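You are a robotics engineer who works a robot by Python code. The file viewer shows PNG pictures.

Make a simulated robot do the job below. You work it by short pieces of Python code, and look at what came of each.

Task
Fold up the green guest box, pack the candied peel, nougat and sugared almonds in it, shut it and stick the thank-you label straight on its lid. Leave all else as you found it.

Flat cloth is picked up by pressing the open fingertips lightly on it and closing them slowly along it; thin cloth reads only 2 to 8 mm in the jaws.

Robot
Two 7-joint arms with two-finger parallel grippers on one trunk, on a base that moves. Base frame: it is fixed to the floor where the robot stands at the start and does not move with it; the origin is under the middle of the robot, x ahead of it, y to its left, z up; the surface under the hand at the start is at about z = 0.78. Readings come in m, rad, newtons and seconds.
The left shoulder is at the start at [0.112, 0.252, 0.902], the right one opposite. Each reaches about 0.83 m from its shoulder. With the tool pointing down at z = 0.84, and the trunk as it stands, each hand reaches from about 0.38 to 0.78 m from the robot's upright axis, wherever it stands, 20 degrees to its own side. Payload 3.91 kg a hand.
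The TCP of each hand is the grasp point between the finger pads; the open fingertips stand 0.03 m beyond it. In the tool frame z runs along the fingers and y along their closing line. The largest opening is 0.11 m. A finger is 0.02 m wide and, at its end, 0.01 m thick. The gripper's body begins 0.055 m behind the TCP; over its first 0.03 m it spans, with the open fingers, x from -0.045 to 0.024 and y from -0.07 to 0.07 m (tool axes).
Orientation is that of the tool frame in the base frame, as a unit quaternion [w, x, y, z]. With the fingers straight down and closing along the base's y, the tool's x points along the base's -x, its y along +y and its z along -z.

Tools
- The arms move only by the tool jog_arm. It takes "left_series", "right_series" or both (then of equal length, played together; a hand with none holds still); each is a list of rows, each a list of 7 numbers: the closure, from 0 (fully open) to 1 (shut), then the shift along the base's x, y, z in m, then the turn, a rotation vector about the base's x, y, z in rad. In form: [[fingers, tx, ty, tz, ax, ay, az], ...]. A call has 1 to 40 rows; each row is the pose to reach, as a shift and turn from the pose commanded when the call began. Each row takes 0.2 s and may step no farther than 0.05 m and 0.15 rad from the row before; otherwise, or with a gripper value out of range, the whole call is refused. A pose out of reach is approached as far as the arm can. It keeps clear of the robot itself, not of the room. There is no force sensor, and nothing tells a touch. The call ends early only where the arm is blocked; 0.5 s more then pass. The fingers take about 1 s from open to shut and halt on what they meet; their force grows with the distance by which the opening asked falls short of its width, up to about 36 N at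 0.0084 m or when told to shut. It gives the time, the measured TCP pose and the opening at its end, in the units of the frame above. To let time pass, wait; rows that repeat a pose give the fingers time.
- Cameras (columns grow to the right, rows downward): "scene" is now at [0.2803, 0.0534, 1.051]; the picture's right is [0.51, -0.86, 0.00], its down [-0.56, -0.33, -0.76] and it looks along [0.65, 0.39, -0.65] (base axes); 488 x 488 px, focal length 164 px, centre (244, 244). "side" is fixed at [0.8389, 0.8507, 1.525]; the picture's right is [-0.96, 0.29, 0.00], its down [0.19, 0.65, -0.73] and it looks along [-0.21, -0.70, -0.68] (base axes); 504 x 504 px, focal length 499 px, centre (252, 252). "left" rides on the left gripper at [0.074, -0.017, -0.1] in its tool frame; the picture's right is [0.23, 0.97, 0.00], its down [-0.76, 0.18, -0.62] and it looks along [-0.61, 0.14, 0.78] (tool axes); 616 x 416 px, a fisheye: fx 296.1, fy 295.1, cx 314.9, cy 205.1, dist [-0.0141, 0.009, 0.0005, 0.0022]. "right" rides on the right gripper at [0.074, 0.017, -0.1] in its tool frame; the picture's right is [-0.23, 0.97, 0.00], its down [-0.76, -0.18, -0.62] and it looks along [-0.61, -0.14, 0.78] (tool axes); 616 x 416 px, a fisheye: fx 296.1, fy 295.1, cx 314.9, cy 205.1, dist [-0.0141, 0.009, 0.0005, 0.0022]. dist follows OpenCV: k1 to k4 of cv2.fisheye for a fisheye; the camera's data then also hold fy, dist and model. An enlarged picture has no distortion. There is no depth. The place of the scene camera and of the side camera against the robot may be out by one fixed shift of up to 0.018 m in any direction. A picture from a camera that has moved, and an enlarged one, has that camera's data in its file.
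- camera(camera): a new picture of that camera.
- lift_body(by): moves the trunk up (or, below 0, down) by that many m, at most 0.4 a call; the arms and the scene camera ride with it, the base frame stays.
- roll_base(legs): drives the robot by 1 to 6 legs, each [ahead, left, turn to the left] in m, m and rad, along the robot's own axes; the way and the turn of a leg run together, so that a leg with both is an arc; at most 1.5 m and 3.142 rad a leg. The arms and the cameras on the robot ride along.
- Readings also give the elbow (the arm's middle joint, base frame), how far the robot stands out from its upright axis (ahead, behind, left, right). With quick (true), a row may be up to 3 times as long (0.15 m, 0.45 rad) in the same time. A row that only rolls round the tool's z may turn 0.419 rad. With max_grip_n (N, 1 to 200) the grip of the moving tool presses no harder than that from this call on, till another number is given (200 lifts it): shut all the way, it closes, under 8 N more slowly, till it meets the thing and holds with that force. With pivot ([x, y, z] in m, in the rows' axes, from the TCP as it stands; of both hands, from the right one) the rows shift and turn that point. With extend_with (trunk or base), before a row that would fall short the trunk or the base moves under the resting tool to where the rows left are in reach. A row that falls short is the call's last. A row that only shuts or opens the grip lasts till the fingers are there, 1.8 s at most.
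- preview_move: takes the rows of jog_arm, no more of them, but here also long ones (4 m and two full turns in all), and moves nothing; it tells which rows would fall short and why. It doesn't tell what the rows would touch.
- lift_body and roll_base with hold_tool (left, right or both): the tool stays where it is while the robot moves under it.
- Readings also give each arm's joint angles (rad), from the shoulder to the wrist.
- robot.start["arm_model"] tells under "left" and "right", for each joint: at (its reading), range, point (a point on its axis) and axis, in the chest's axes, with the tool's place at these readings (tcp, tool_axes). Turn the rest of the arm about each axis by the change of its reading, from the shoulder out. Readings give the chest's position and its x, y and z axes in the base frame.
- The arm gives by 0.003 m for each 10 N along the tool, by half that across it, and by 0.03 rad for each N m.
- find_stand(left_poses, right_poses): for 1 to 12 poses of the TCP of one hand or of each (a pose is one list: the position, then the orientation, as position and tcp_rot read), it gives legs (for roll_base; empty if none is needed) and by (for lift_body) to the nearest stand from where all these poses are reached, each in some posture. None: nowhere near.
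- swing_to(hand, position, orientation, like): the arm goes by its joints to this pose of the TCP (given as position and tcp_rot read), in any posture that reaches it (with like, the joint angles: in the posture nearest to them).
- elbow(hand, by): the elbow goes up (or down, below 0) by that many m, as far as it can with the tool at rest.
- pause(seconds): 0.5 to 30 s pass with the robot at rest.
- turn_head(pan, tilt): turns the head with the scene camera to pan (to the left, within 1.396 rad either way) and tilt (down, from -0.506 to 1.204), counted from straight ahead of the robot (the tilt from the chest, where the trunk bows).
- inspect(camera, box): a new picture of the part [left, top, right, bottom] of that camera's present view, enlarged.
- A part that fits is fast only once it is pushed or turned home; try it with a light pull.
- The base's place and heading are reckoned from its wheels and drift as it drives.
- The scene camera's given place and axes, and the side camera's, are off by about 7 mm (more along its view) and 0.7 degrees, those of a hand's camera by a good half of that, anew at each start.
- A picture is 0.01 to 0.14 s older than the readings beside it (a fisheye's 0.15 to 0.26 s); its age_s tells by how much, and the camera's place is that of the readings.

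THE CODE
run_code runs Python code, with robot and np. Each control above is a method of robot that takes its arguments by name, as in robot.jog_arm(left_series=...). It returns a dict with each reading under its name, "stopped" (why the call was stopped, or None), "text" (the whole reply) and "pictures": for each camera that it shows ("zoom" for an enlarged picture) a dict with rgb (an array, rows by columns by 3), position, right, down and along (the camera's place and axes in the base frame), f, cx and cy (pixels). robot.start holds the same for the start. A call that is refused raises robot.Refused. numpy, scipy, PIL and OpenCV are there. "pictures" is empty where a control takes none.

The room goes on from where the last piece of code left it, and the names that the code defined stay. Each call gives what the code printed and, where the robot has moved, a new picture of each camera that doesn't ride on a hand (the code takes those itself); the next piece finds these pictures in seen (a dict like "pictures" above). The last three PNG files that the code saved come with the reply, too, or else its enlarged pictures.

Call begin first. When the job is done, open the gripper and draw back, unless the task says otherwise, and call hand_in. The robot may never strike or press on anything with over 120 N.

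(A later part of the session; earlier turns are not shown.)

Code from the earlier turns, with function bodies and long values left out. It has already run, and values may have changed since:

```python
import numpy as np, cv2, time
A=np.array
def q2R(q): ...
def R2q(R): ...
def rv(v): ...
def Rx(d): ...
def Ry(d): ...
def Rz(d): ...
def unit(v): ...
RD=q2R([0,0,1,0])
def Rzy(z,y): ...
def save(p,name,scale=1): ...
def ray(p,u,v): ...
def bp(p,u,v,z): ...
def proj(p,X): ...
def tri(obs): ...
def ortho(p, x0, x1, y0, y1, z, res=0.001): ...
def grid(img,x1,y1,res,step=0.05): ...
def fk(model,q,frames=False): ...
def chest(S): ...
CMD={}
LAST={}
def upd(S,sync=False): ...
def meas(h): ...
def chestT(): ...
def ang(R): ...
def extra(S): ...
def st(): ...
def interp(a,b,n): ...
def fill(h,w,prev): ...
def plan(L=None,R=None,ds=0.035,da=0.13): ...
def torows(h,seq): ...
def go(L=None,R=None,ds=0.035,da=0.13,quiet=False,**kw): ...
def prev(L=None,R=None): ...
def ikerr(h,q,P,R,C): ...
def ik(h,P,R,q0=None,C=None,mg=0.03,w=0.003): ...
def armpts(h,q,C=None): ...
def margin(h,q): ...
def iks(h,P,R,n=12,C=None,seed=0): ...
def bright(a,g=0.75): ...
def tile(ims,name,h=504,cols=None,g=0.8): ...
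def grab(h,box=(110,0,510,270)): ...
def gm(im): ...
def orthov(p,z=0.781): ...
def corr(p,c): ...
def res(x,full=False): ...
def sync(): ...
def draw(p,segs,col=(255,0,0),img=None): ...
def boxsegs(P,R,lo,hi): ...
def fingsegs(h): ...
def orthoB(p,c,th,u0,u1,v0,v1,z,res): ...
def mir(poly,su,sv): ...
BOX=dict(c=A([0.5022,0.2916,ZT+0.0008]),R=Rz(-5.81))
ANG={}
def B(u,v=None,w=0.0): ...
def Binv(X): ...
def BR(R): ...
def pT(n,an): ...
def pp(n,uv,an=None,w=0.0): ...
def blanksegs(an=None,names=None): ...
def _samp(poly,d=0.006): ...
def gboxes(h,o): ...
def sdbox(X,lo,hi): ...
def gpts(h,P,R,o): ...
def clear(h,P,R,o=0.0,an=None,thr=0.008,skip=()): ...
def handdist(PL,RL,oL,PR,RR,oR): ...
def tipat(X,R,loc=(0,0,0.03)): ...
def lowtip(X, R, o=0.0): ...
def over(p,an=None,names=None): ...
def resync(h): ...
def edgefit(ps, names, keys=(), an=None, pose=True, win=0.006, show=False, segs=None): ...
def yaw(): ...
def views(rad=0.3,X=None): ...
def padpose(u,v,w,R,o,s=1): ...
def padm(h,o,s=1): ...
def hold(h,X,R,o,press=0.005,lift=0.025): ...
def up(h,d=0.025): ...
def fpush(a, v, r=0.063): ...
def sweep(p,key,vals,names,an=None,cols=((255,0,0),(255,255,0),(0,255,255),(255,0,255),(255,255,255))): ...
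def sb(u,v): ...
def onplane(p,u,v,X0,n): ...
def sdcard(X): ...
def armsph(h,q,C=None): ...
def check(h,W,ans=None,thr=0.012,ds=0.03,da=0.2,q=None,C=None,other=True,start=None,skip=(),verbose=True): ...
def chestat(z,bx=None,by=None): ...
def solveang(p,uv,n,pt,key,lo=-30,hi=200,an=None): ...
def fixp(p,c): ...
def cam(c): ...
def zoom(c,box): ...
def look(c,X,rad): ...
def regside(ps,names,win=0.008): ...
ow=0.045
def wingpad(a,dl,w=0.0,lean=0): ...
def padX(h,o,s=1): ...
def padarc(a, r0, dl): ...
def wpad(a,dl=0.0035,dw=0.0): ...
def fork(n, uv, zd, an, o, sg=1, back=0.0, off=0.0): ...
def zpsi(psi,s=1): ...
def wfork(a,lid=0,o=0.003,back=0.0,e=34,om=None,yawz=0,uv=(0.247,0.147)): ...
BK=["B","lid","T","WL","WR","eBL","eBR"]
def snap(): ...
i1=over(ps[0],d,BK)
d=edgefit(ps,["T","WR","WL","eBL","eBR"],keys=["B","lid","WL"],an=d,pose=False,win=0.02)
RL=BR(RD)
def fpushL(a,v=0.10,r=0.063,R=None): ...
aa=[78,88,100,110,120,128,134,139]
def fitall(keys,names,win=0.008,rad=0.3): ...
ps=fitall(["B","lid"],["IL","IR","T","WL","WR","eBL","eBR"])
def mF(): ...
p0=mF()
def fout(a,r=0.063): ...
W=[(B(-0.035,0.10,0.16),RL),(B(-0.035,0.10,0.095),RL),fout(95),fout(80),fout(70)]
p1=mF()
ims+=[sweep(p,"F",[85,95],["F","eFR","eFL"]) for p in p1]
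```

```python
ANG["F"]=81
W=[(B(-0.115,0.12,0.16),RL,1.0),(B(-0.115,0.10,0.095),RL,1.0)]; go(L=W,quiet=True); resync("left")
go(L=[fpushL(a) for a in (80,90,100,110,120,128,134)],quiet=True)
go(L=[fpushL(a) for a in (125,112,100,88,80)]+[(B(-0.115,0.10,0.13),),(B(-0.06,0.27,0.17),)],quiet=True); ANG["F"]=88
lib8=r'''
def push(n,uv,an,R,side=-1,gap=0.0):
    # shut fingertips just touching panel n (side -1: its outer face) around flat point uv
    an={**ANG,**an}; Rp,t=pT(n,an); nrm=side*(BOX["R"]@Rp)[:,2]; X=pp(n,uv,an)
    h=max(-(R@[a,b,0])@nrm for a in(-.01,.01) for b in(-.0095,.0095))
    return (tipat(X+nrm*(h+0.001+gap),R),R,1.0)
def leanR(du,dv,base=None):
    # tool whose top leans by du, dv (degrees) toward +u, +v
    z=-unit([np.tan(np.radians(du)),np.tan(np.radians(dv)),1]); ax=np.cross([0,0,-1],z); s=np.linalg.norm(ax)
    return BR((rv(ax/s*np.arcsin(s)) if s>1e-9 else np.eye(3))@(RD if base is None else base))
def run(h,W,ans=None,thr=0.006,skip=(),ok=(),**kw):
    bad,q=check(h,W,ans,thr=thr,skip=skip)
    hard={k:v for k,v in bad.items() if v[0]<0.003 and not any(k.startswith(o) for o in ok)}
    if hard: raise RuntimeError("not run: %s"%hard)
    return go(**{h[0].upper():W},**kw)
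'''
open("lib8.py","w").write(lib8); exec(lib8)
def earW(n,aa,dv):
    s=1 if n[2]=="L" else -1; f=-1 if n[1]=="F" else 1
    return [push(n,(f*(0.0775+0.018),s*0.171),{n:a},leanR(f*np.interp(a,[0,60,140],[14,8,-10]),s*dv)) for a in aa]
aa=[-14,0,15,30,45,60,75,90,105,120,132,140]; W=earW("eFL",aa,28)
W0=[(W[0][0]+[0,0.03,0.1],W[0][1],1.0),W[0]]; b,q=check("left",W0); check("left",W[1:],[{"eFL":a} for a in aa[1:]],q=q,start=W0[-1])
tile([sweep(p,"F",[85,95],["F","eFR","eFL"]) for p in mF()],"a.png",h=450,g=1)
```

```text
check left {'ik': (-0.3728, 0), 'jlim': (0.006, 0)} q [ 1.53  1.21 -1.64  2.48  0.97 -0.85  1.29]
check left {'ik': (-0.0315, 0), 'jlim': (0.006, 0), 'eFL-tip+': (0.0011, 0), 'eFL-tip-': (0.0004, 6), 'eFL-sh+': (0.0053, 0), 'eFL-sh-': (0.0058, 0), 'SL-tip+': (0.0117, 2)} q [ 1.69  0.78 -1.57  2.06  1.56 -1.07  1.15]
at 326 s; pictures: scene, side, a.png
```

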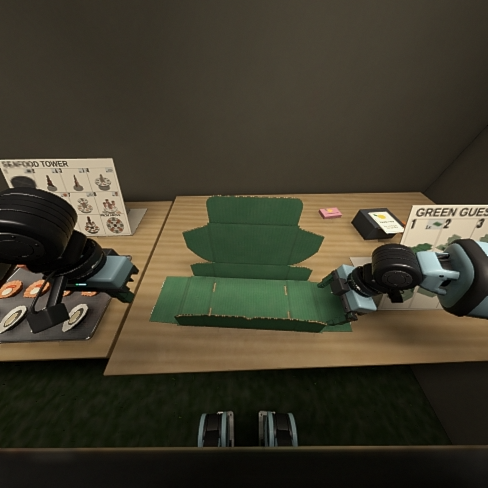

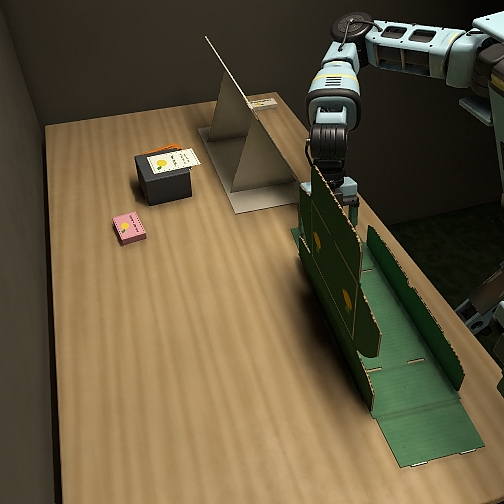

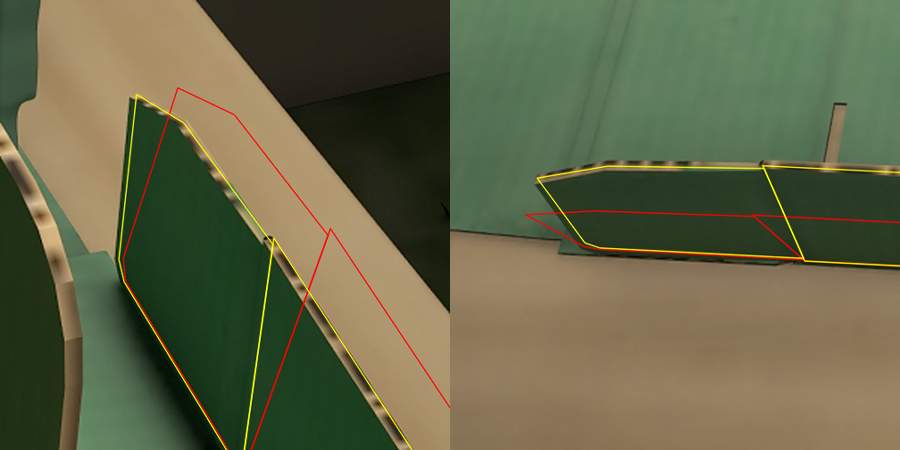

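```python
ANG["F"]=95
go(L=[(B(-0.03,0.10,0.16),RL),(B(-0.03,0.10,0.095),RL),fout(97),fout(88),fout(80)],quiet=True)
go(L=[fout(90),fout(102),(B(-0.035,0.10,0.16),RL),(B(-0.02,0.29,0.2),)],quiet=True)
i1=[sweep(p,"F",[85,95],["F","eFR","eFL"]) for p in mF()]
up("right",0.03); sync(); go(R=[(CMD["right"][0]+[0,-0.03,0.14],)],quiet=True)
S=robot.roll_base(legs=[[-0.08,-0.005,0.0]]); upd(S,True); print(extra(S),S["robot x, y, heading"])
go(R=[(B(-0.06,-0.27,0.22),BR(RD),1.0)],L=[(B(-0.06,0.29,0.22),BR(RD),1.0)],quiet=True)
ps=[look("scene",B(0.02,0,0.03),0.3),look("side",B(0.02,0.03,0.06),0.3)]; NM=["IL","IR","T","WL","WR","eBL","eBR"]
regside(ps,NM); ps=fitall(["B","lid"],NM)
tile(i1+[over(p) for p in ps],"a.png",h=560,cols=2,g=1)
```

```text
[] [-0.0441, 0.3384, 0.006]
fit n 28 med mm 0.35 c [0.4457 0.3384 0.781 ] yaw -2.23 {}
fit n 94 med mm 0.24 c [0.4461 0.3395 0.781 ] yaw -2.4 {}
fit n 122 med mm 0.27 c [0.446  0.3395 0.781 ] yaw -2.38 {'B': np.float64(85.6), 'lid': np.float64(-1.1)}
at 339 s; pictures: scene, side, a.png
```

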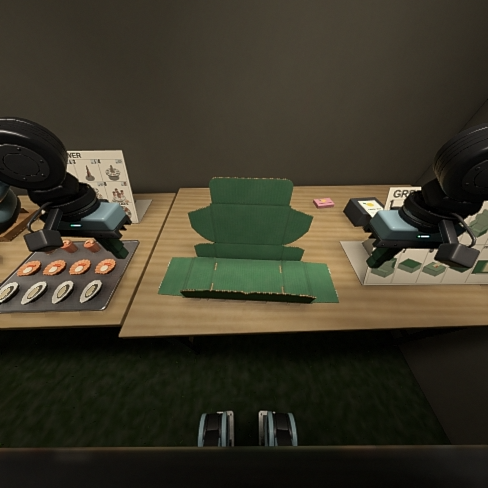

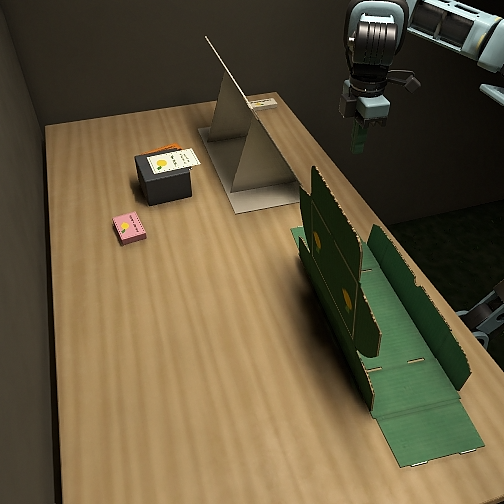

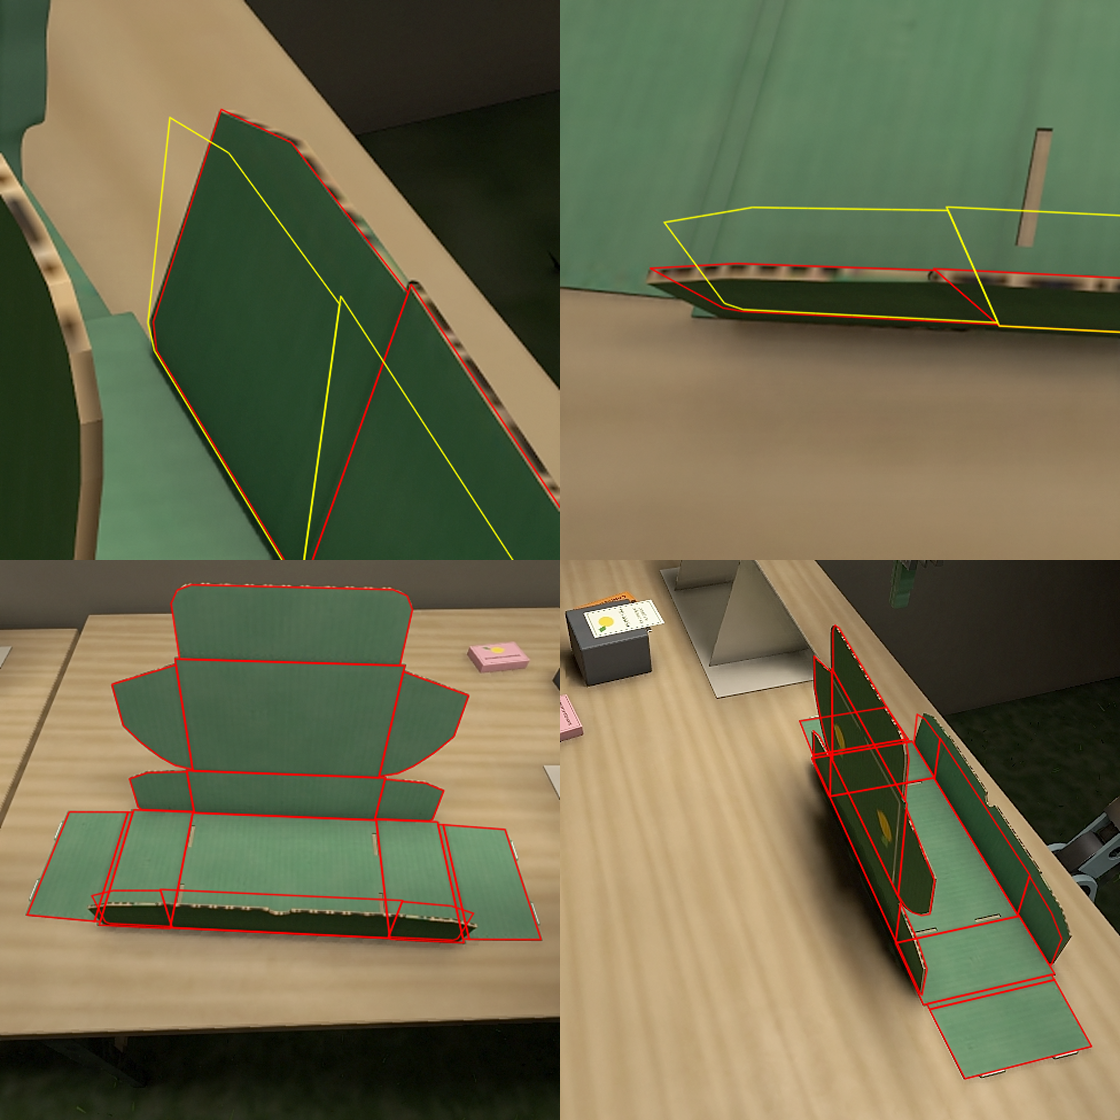

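```python
ANG["F"]=84.5
RRh=BR(Rx(20)@Rz(90)@RD)
run("right",[(lowtip(B(-0.003,-0.085,0.14),RRh,0.07),RRh,1-0.07/0.11),(lowtip(B(-0.003,-0.085,0.04),RRh,0.07),)],quiet=True)
hold("right",B(-0.003,-0.085,0),RRh,0.07,press=0.005)
aa=[-14,0,15,30,45,60,75,90,105,120,132,140]; W=earW("eFL",aa,26)
W0=[(W[0][0]+[0,0.0,0.09],W[0][1],1.0),W[0]]; run("left",W0,quiet=True); resync("left")
run("left",W[1:],[{"eFL":a} for a in aa[1:]],ok=("eFL-tip",))
X=B(-0.05,0.11,0.04); i1=sweep(look("side",X,0.1),"eFL",[130,140],["eFL","F"])
ab=[125,105,85,70]; go(L=earW("eFL",ab,26),quiet=True); P=CMD["left"][0]; go(L=[(P+[0,0.03,0.02],),(P+[0,0.10,0.13],)],quiet=True)
tile([i1]+[sweep(look(c,X,0.09),"eFL",[80,90],["eFL","F"]) for c in("side","scene")],"a.png",h=560,g=1)
```

```text
check right {} q [ 1.92  0.67 -1.7   1.86  1.53 -1.07 -0.36]
check left {} q [ 1.49  1.11 -1.45  2.31  1.09 -0.95  1.17]
check left {'eFL-tip+': (0.0011, 0), 'eFL-tip-': (-0.0002, 6), 'eFL-sh+': (0.0038, 0), 'eFL-sh-': (0.0039, 0)} q [ 1.64  0.66 -1.42  1.75  1.63 -1.23  0.95]
L [0.4183 0.4418 0.8294] err mm [-1.2  2.3 -0.4] rot deg [ 0.1 -0.2  0.2] open 0.0001 q [ 1.64  0.67 -1.42  1.76  1.62 -1.23  0.96]
R [0.439  0.2423 0.814 ] err mm [-0.1 -2.1  5.4] rot deg [ 0.3 -0.   0.2] open 0.0693 q [ 1.86  0.65 -1.74  1.8   1.49 -1.   -0.4 ]
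at 354 s; pictures: scene, side, a.png
```

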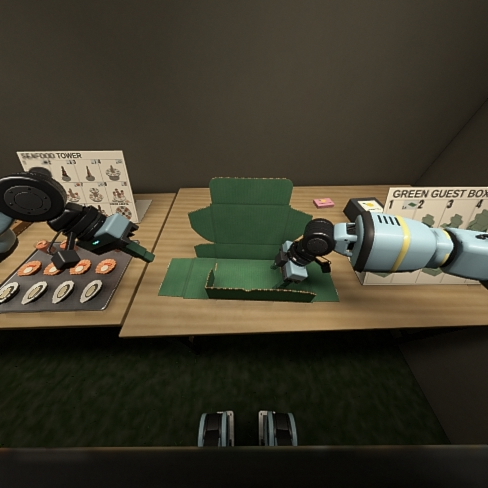

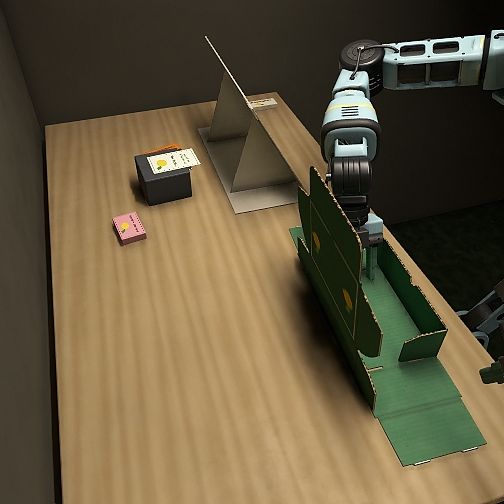

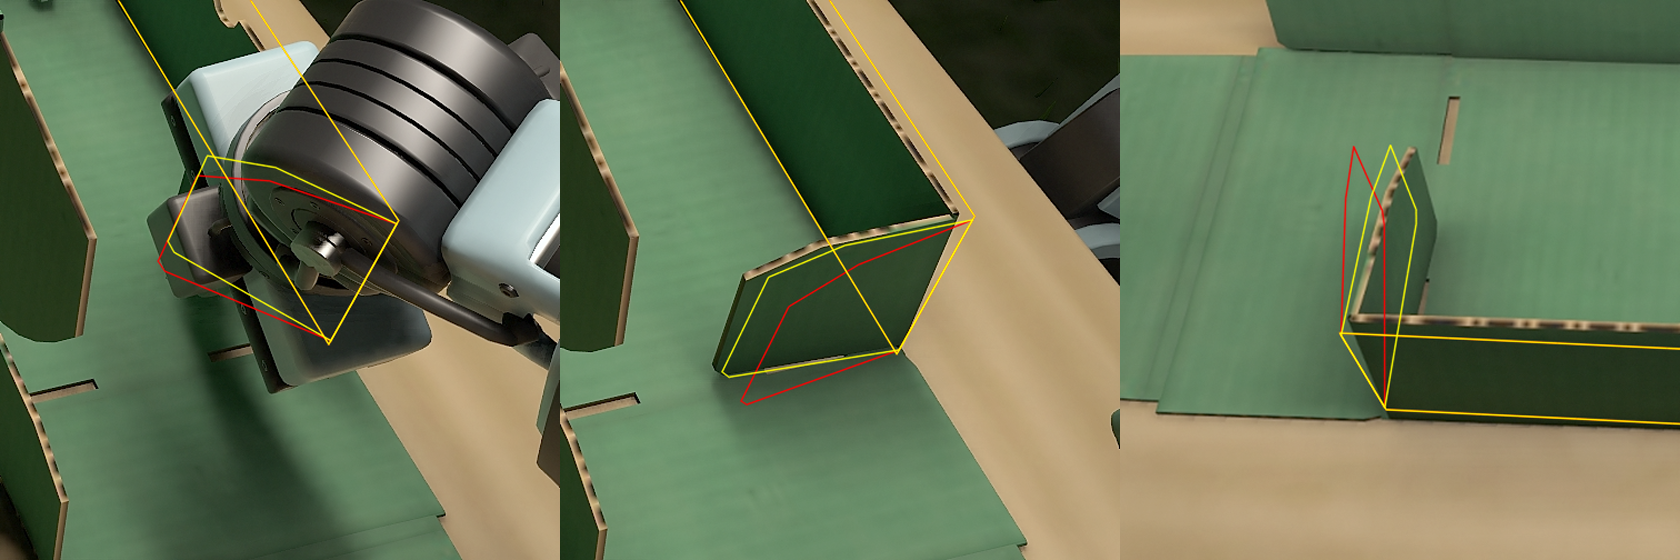

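```python
ANG["eFL"]=93; ANG["F"]=87
ps=fitall(["B","lid"],NM)
aa=[-14,0,15,30,45,60,75,90,105,120,130,136]; W=earW("eBL",aa,45)
W0=[(B(0.04,0.30,0.12),W[0][1],1.0),(W[0][0]+[0,0.06,0.04],),W[0]]; b,q=check("left",W0); check("left",W[1:],[{"eBL":a} for a in aa[1:]],q=q,start=W[0])
```

```text
fit n 102 med mm 0.22 c [0.4453 0.3381 0.781 ] yaw -1.54 {'B': np.float64(85.3), 'lid': np.float64(-1.1)}
check left {} q [ 1.63  0.51 -1.29  0.88  2.06 -1.39  0.17]
check left {'eBL-tip+': (0.0012, 0), 'eBL-tip-': (0.0002, 6), 'eBL-sh+': (0.0035, 0), 'eBL-sh-': (0.0035, 0), 'SL-tip+': (0.0101, 1)} q [ 1.51  0.76 -1.35  1.68  1.7  -0.82  0.64]
at 354 s; pictures: 571_zoom.png, 573_zoom.png
```

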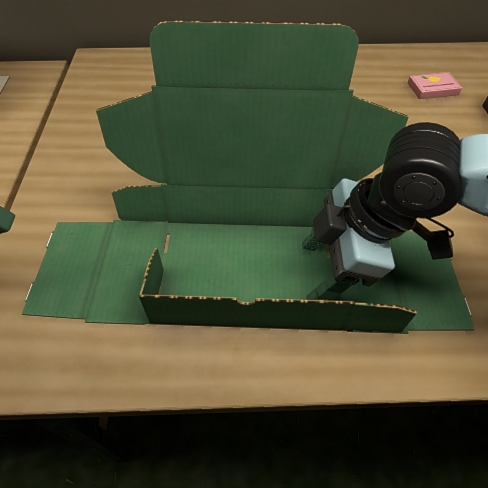

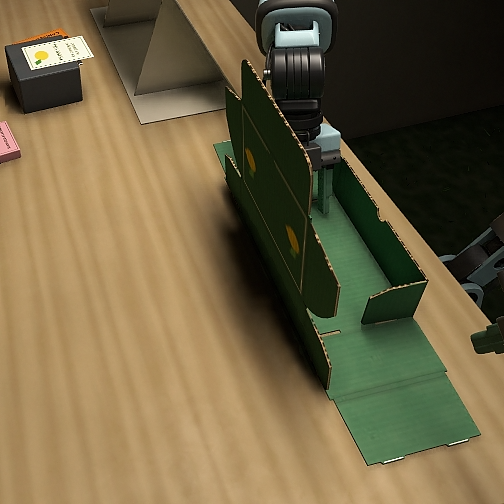

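```python
go(L=W0,quiet=True); resync("left"); go(L=W[1:])
X=B(0.04,0.11,0.04); i1=sweep(look("left",X,0.07),"eBL",[126,136],["eBL","B"])
ab=[125,105,85,70]; go(L=earW("eBL",ab,45),quiet=True); P=CMD["left"][0]; go(L=[(P+[0,0.04,0.02],),(P+[-0.03,0.12,0.13],)],quiet=True)
ps=fitall(["B","lid"],["IL","IR","T","WL","WR","eBR"]); ANG["eBL"]=90
tile([i1,sweep(look("scene",X,0.1),"eBL",[80,90],["eBL","eFL","B"]),over(ps[1])],"a.png",h=560,g=1)
```

```text
L [0.4788 0.4475 0.8236] err mm [ 0.1  1.2 -0.1] rot deg [-0.   0.2 -0.4] open 0.0001 q [ 1.53  0.76 -1.37  1.68  1.72 -0.81  0.63]
R [0.439  0.2426 0.814 ] err mm [-0.1 -1.8  5.4] rot deg [0.4 0.1 0.4] open 0.0695 q [ 1.86  0.65 -1.74  1.8   1.49 -1.   -0.4 ]
fit n 101 med mm 0.36 c [0.4449 0.3381 0.781 ] yaw -1.31 {'B': np.float64(89.7), 'lid': np.float64(-3.9)}
at 362 s; pictures: scene, side, a.png
```

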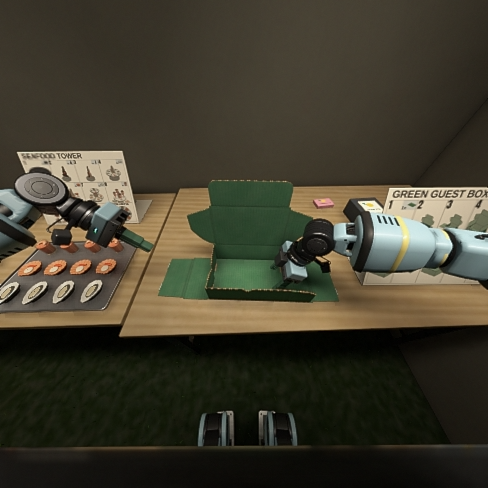

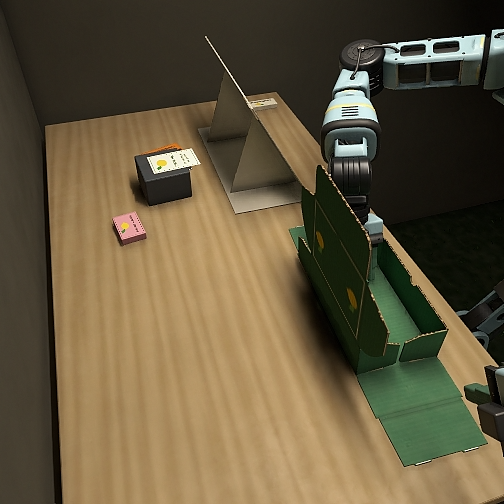

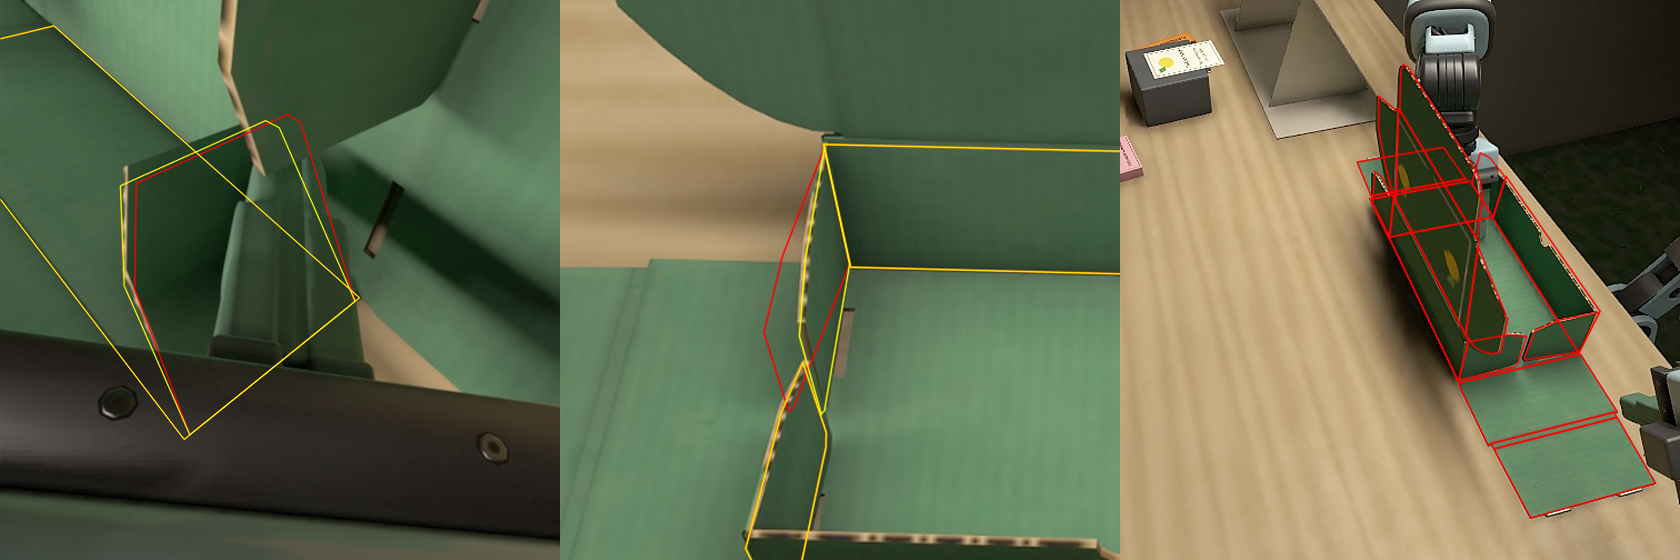

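```python
ANG.update(B=88,lid=-2,F=87,eFL=92,eBL=90)
def sideang(S,sg,gm_): return {"S"+S:sg,"r"+S:gm_/2,"I"+S:gm_/2}
def spad(S,sg,gm_,dl=0.0035,dw=0.0,o=0.045):
    s=1 if S=="L" else -1; an={**ANG,**sideang(S,sg,gm_)}; al=np.radians(sg+gm_)
    E=Binv(pp("I"+S,(0,s*0.283),an)); d=A([0,s*np.cos(al),np.sin(al)]); nb=A([0,s*np.sin(al),-np.cos(al)])
    if sg+gm_<=90:
        k=np.clip((sg+gm_-35)/30,0,1); X=E-d*dl*(1-k)+[0,0,-0.0017-0.013*k]+nb*0.001*k
    else: X=E-d*0.0147+nb*0.001
    R=BR(Rx(-4*s)@RD); return (tipat(B(X+[0,0,dw]),R,(0,s*o/2,0.03)),R,1-o/0.11)
W=[(B(0,0.28,0.15),BR(RD),1-0.045/0.11),spad("L",0,0,-0.01,0.04),spad("L",0,0,-0.01,0.008)]; run("left",W,quiet=True); resync("left")
go(L=[spad("L",0,0,-0.006)],ds=0.004,quiet=True)
for dl in (0.001,0.0035):
    go(L=[spad("L",0,0,dl)],quiet=True); print(dl,Binv(padX("left",ow)),LAST["left_opening"])
for sg,g_ in ((0,5),(0,12),(0,20),(0,30),(2,38)):
    go(L=[spad("L",sg,g_,0.002)],quiet=True); print(sg,g_,Binv(padX("left",ow)),LAST["left_opening"])
an={**ANG,**sideang("L",2,38)}; SLn=["SL","rL","IL"]
tile([look("left",padX("left",ow),0.05),over(look("scene",B(0,0.2,0.03),0.12),an,SLn),over(look("side",B(0,0.2,0.03),0.12),an,SLn)],"a.png",h=560,g=0.9)
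```

```text
check left {} q [ 1.7   0.91 -1.48  1.79  1.37 -1.39  0.85]
0.001 [ 0.      0.2823 -0.0013] 0.0456
0.0035 [ 0.      0.2821 -0.0013] 0.0466
0 5 [-0.0004  0.2824  0.0047] 0.046
0 12 [-0.0006  0.2824  0.0154] 0.046
0 20 [0.0002 0.2793 0.025 ] 0.046
0 30 [0.0011 0.2734 0.0371] 0.046
2 38 [0.0001 0.2619 0.049 ] 0.0454
at 371 s; pictures: scene, side, a.png
```

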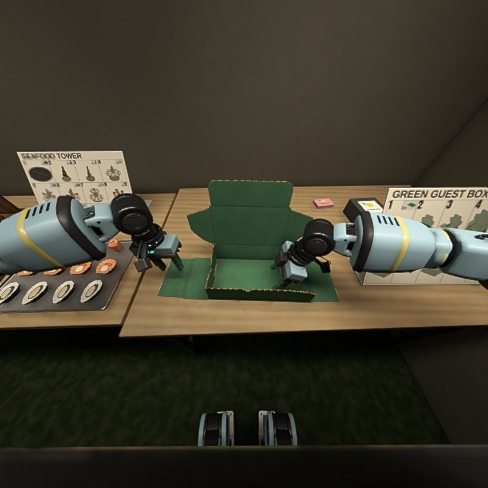

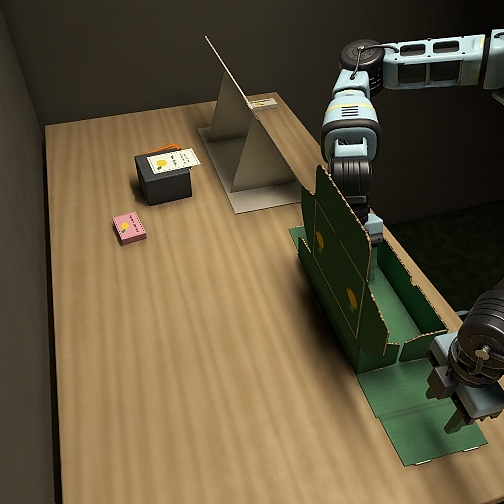

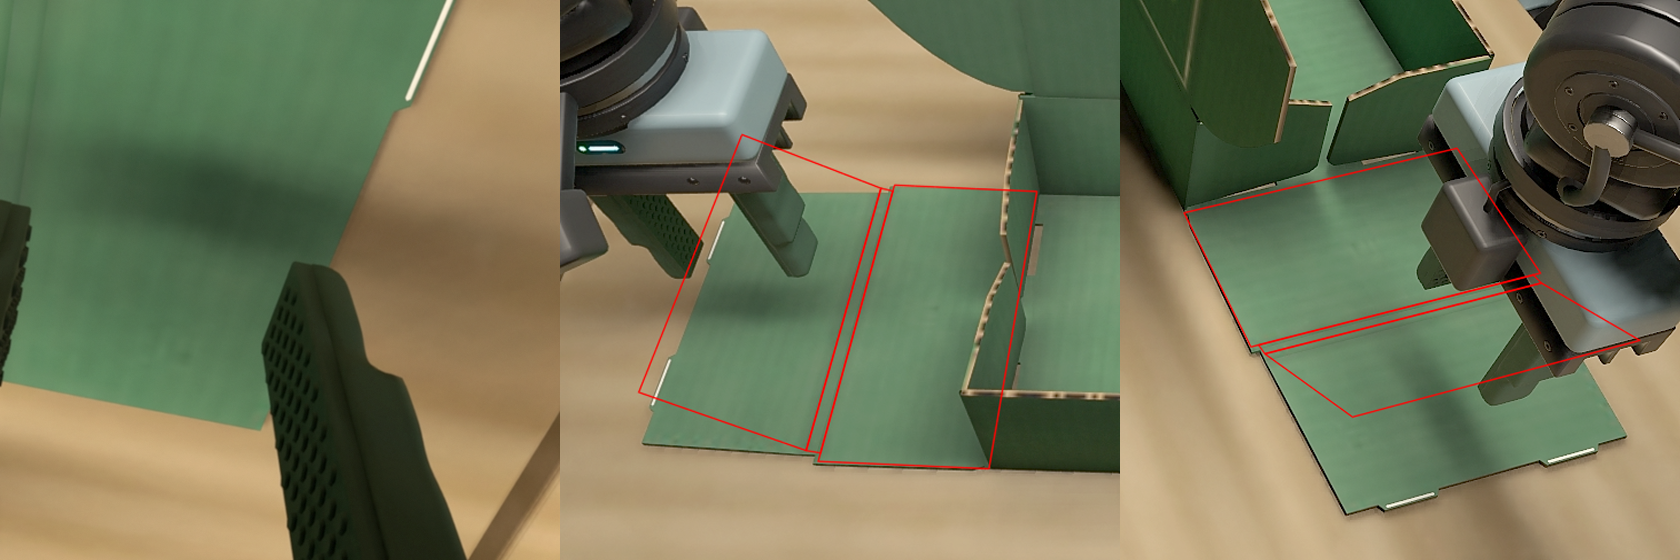

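```python
RLs=BR(Ry(-3)@Rz(-90)@RD)
go(L=[(B(0,0.25,0.15),),(B(-0.03,0.21,0.15),RLs,0.0)],quiet=True)
up("right",0.03); hold("right",B(-0.003,0.02,0),RRh,0.08,press=0.006)
ps=fitall([],["IL","IR"])
def epad(S,sg,dl=0.004,dw=0.0,r=0.064):
    s=1 if S=="L" else -1; a=np.radians(sg); R=BR(Ry(-np.interp(sg,[8,45],[2.5,8]))@Rz(-90*s)@RD)
    return (tipat(B(-0.0785+dl,s*(0.12+r*np.cos(a)),r*np.sin(a)-0.0018+dw),R,(0,-s*0.055,0.03)),R,0.0)
W=[epad("L",0,-0.008,0.05),epad("L",0,-0.008,0.008)]; run("left",W,quiet=True); resync("left")
aa=[0,10,20,30,40,50]; check("left",[epad("L",a) for a in aa],[{"SL":a} for a in aa],start=W[-1])
go(L=[epad("L",0,-0.005)],ds=0.004,quiet=True)
for dl in (0.001,0.004):
    go(L=[epad("L",0,dl)],quiet=True); print(dl,Binv(padX("left",0.11,-1)),LAST["left_opening"])
go(L=[epad("L",a) for a in (3,7,12,18)],quiet=True); print(Binv(padX("left",0.11,-1)),LAST["left_opening"])
an={**ANG,"SL":18}
tile([look("left",padX("left",0.11,-1),0.04),over(look("scene",B(0,0.2,0.03),0.12),an,SLn),over(look("side",B(0,0.2,0.03),0.12),an,SLn)],"a.png",h=560,g=0.9)
```

```text
fit n 51 med mm 0.41 c [0.4447 0.3374 0.781 ] yaw -1.34 {}
check left {} q [ 1.76  0.74 -1.58  1.94  1.25 -1.44 -0.38]
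check left {'SL-tip+': (0.0021, 5), 'SL-tip-': (-0.0037, 2), 'rL-tip+': (0.0022, 5), 'rL-tip-': (0.0018, 5), 'IL-tip+': (0.0038, 5), 'IL-tip-': (0.0046, 5), 'rL-sh-': (0.0106, 5), 'IL-sh-': (0.0092, 5)} q [ 1.83  0.71 -1.55  2.01  1.23 -1.49 -0.29]
0.001 [-0.0791  0.1844 -0.0006] 0.1097
0.004 [-0.0775  0.1854 -0.0009] 0.1097
[-0.0744  0.1817  0.0183] 0.1097
at 383 s; pictures: scene, side, a.png
```

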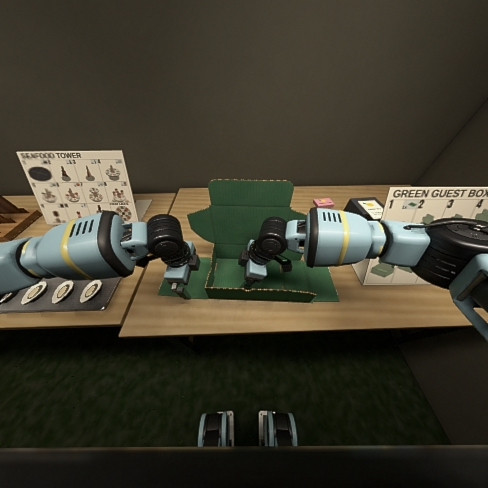

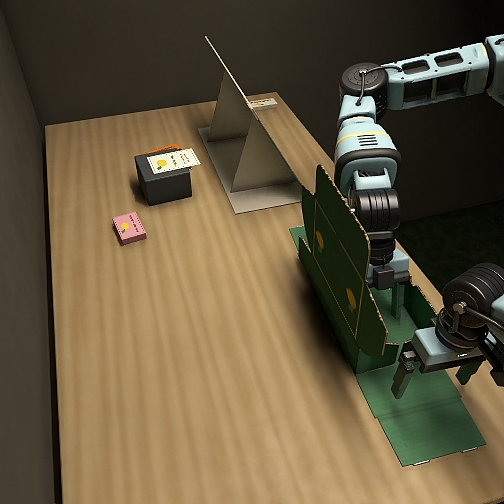

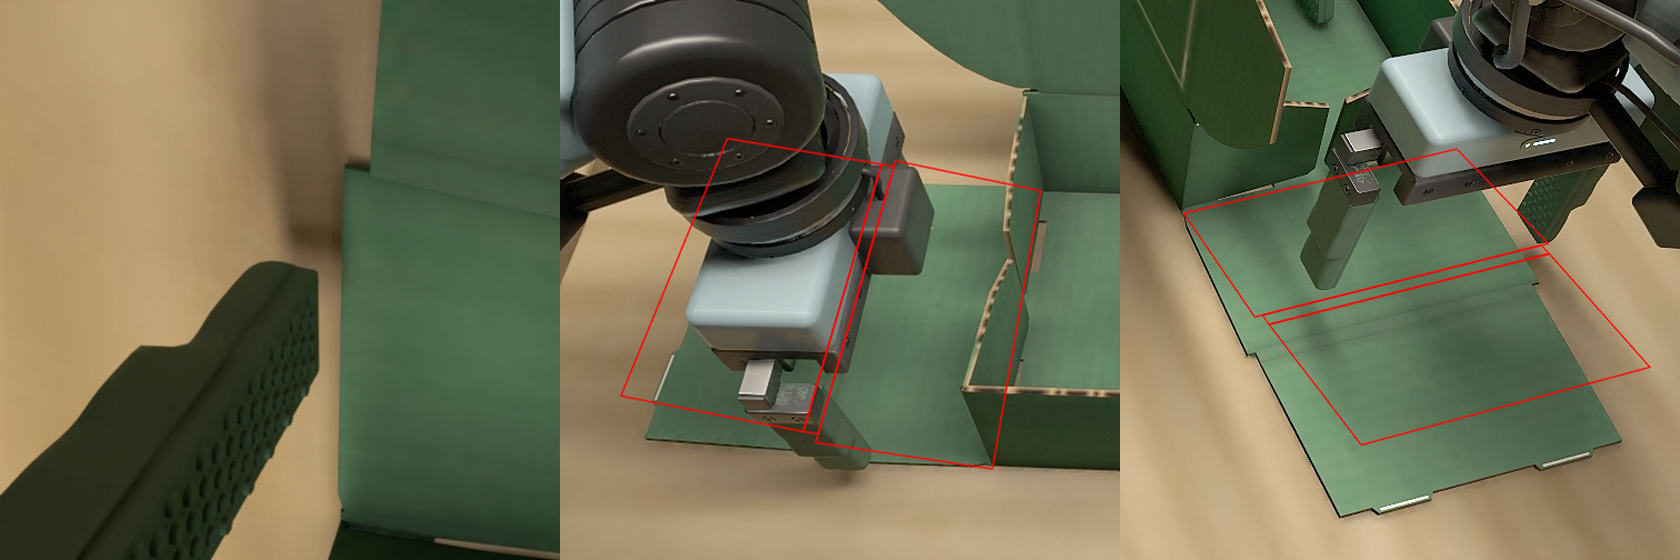

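```python
go(L=[(B(-0.03,0.21,0.15),RLs,0.0),(B(0,0.28,0.17),BR(RD),0.2)],quiet=True)
ps=fitall([],["IL","IR"])
def spad2(S,sg,gm_,beta,dl=0.002,dw=0.0,o=0.088):
    s=1 if S=="L" else -1; an={**ANG,**sideang(S,sg,gm_)}; al=np.radians(sg+gm_)
    E=Binv(pp("I"+S,(0,s*0.283),an)); d=A([0,s*np.cos(al),np.sin(al)]); nb=A([0,s*np.sin(al),-np.cos(al)])
    if sg+gm_<=90:
        k=np.clip((sg+gm_-38)/30,0,1); X=E-d*dl*(1-k)+[0,0,-0.002-0.013*k]+nb*0.001*k
    else: X=E-d*0.015+nb*0.001
    R=BR(Rx(beta*s)@RD); return (tipat(B(X+[0,0,dw]),R,(0,s*o/2,0.03)),R,1-o/0.11)
def betaof(g): return float(np.degrees(np.arcsin((0.081*np.sin(np.radians(g))-0.002-0.0022)/0.097)))
print([round(betaof(g),1) for g in (0,5,12,20,26)])
W=[spad2("L",0,0,-2,-0.01,0.04),spad2("L",0,0,-2,-0.01,0.008)]; run("left",W,quiet=True); resync("left")
go(L=[spad2("L",0,0,-2,-0.006)],ds=0.004,quiet=True); print(LAST["left_opening"])
for dl in (0.001,0.003):
    go(L=[spad2("L",0,0,-2,dl)],quiet=True); print(dl,Binv(padX("left",0.088)),LAST["left_opening"])
for g_ in (5,12,19,26):
    go(L=[spad2("L",0,g_,betaof(g_),0.003)],quiet=True); print(g_,Binv(padX("left",0.088)),LAST["left_opening"])
an={**ANG,**sideang("L",0,26)}
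tile([look("left",padX("left",0.088),0.04),over(look("scene",B(0,0.2,0.03),0.12),an,SLn),over(look("side",B(0,0.2,0.03),0.12),an,SLn)],"a.png",h=560,g=0.9)
```

```text
fit n 51 med mm 0.31 c [0.4454 0.3377 0.781 ] yaw -1.67 {}
[-2.5, 1.7, 7.5, 14.0, 18.8]
check left {} q [ 1.72  0.85 -1.5   1.79  1.34 -1.42  0.91]
0.0885
0.001 [-0.0003  0.283  -0.0017] 0.0885
0.003 [-0.0003  0.283  -0.0017] 0.0885
5 [0.0003 0.2837 0.005 ] 0.0885
12 [-0.0004  0.2809  0.0153] 0.0885
19 [0.0003 0.2784 0.0237] 0.088
26 [-0.0005  0.276   0.0329] 0.0871
at 393 s; pictures: scene, side, a.png
```

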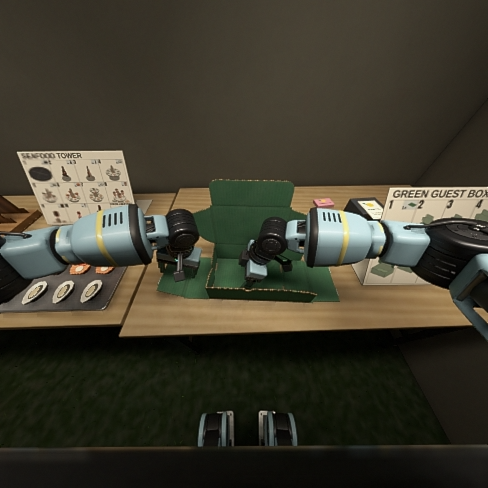

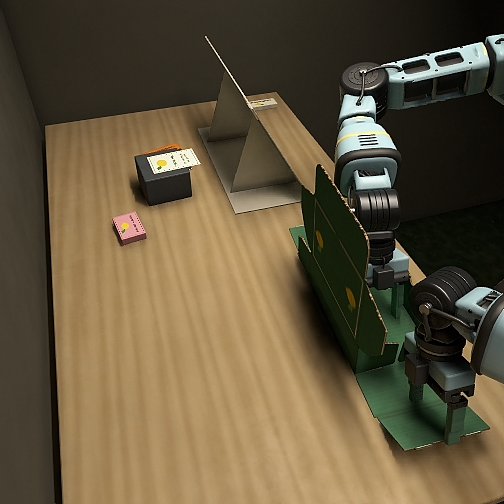

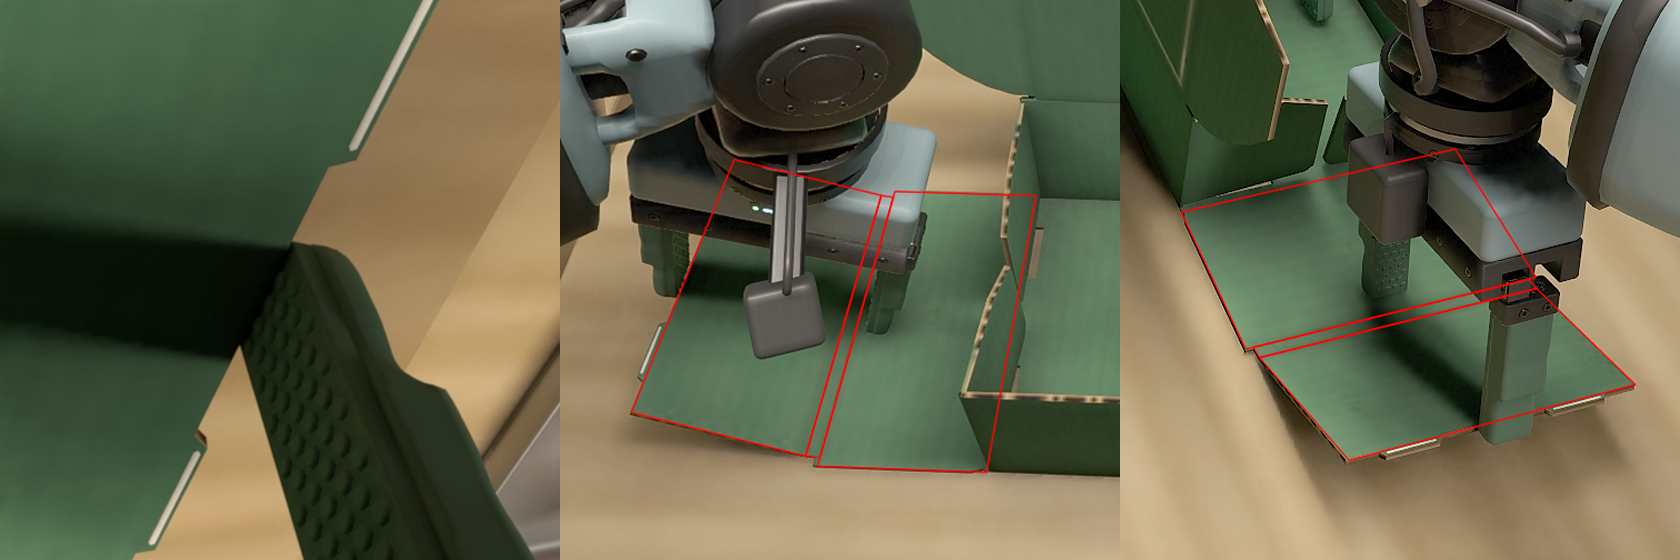

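```python
for g_,be in ((32,17),(38,12),(44,7),(50,2),(56,-2),(62,-4),(70,-4)):
    go(L=[spad2("L",0,g_,be,0.003)],quiet=True); print(g_,Binv(padX("left",0.088)),LAST["left_opening"])
an={**ANG,**sideang("L",0,70)}
tile([look("left",padX("left",0.088),0.05),over(look("scene",B(0,0.2,0.05),0.12),an,SLn),over(look("side",B(0,0.2,0.05),0.12),an,SLn)],"a.png",h=560,g=0.9)
```

```text
32 [-0.0006  0.2714  0.0383] 0.0891
38 [-0.0015  0.2659  0.0467] 0.0891
44 [-0.0007  0.2618  0.0505] 0.0896
50 [0.0007 0.2578 0.0558] 0.0896
56 [0.0003 0.2535 0.0608] 0.0898
62 [-0.0014  0.2474  0.064 ] 0.0895
70 [-0.0005  0.2356  0.0703] 0.0892
at 397 s; pictures: scene, side, a.png
```

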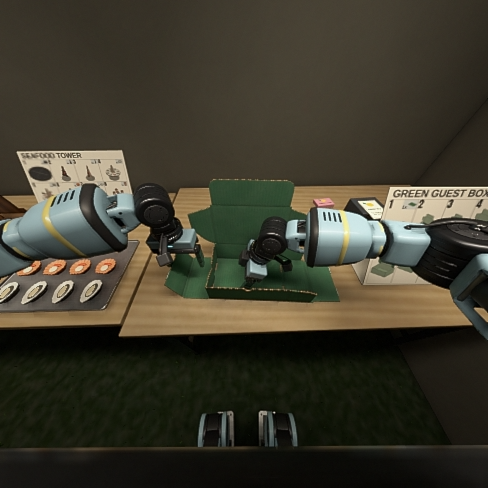

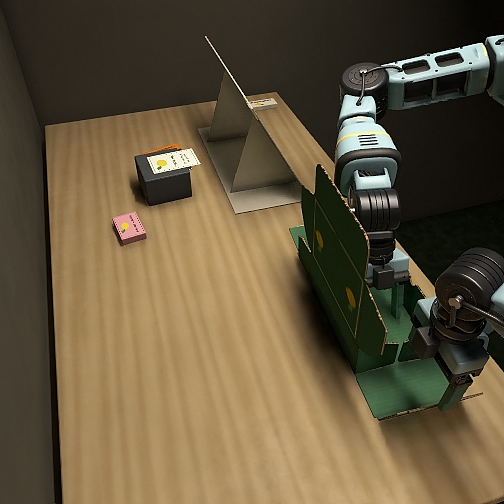

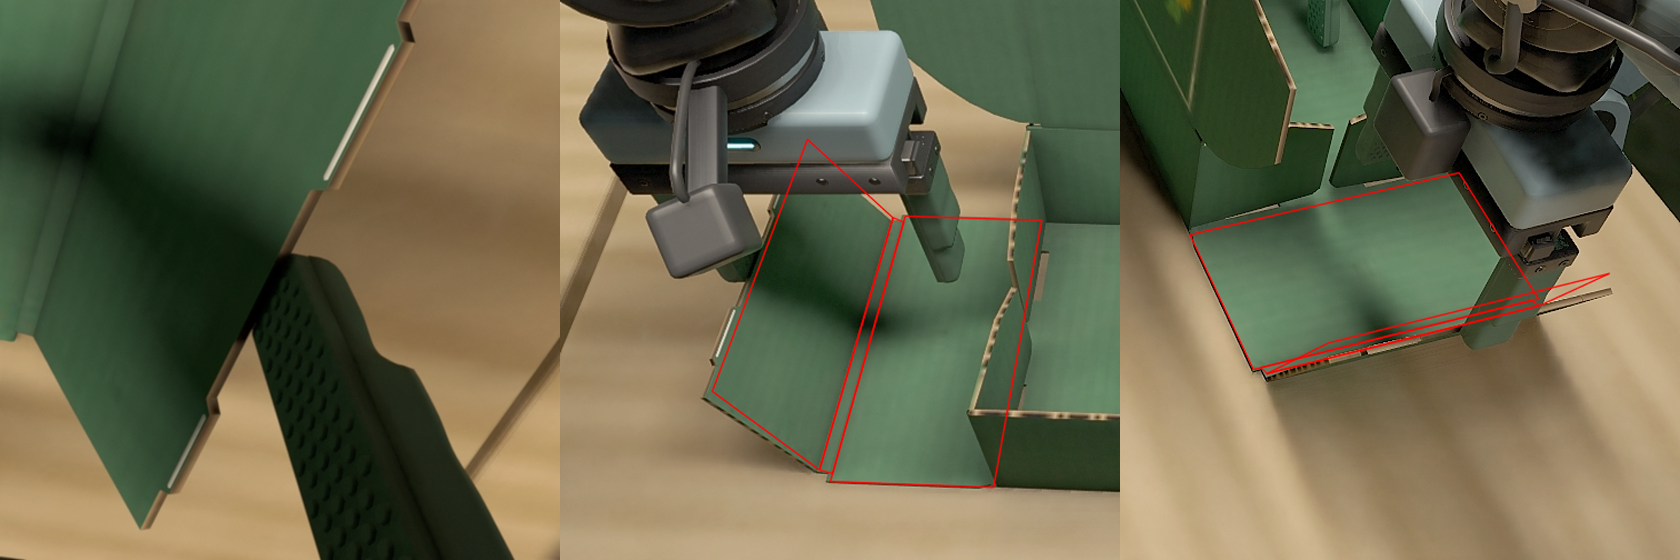

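```python
def spin(S,sg,gm_,dl=0.003,o=0.088,beta=-4):
    s=1 if S=="L" else -1; an={**ANG,**sideang(S,sg,gm_)}; al=np.radians(sg+gm_)
    E=Binv(pp("I"+S,(0,s*0.283),an)); d=A([0,s*np.cos(al),np.sin(al)]); nb=A([0,s*np.sin(al),-np.cos(al)])
    R=BR(Rx(beta*s)@RD); return (tipat(B(E-d*dl+nb*0.0005),R,(0,s*o/2,0.03)),R,1-o/0.11)
for g_ in (68,75,82,90):
    go(L=[spin("L",0,g_,0.005)],quiet=True); print(g_,Binv(padX("left",0.088)),LAST["left_opening"])
i1=over(look("scene",B(0,0.2,0.05),0.12),{**ANG,**sideang("L",0,90)},SLn)
go(L=[spin("L",0,80,0.002),spin("L",0,65,0.0),spin("L",0,50,-0.004),(spin("L",0,45,-0.004)[0]+[0,0.03,0.05],)],quiet=True)
X=B(0,0.22,0.03); p1=look("scene",X,0.12); p2=look("side",X,0.14)
d=edgefit([p1,p2],["IL"],keys=["SL","IL"],an={**ANG,"SL":0,"rL":16,"IL":16},pose=False,win=0.015)
tile([i1,over(p1,d,SLn),over(p2,d,SLn)],"a.png",h=560,g=0.9)
```

```text
68 [-0.0013  0.2323  0.0736] 0.0885
75 [-0.0016  0.2242  0.0755] 0.0884
82 [-0.0006  0.2133  0.0775] 0.0882
90 [-0.0005  0.2022  0.0793] 0.0882
fit n 27 med mm 0.34 c [0.4454 0.3377 0.781 ] yaw -1.67 {'SL': np.float64(-1.2), 'IL': np.float64(32.3)}
at 400 s; pictures: scene, side, a.png
```

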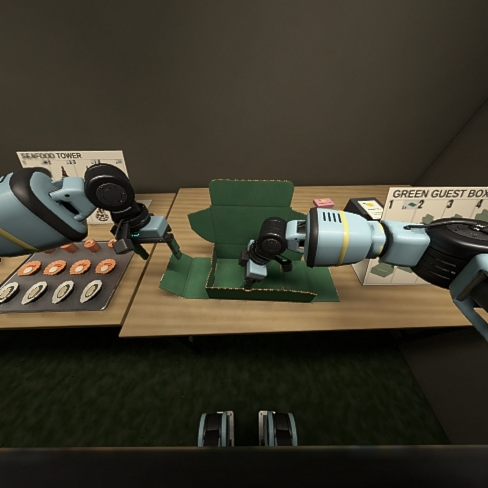

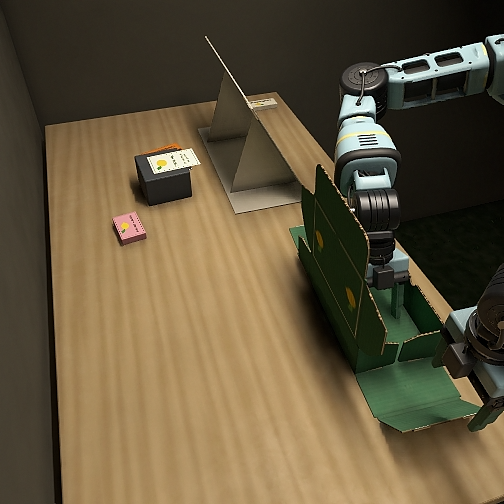

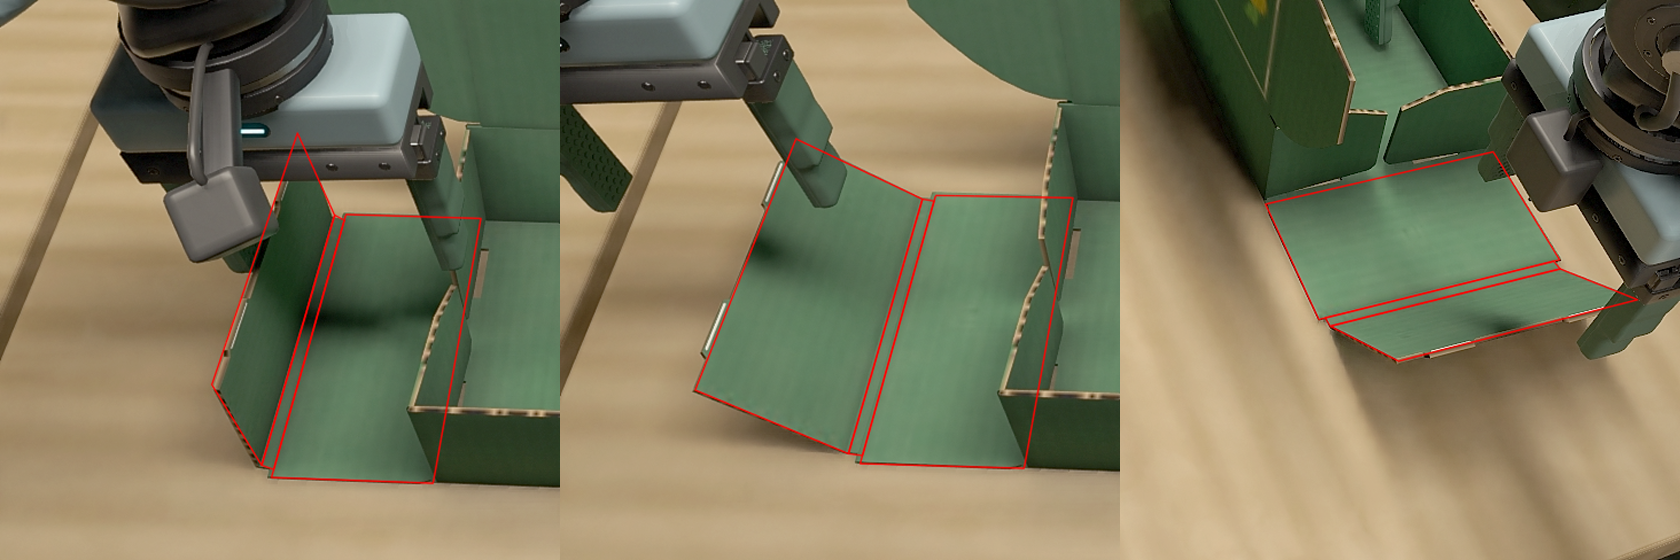

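```python
ANG.update(SL=0,rL=23.5,IL=23.5)
X=B(-0.0745,0.203,0.002); a=look("left",X,0.015); b=look("scene",X,0.015); c=look("side",B(0.0745,0.203,0.002),0.015)
tile([a,b,c,over(a,None,SLn),over(b,None,SLn),over(c,None,SLn)],"a.png",h=450,cols=3,g=0.8)
```

```text
at 400 s; pictures: a.png
```

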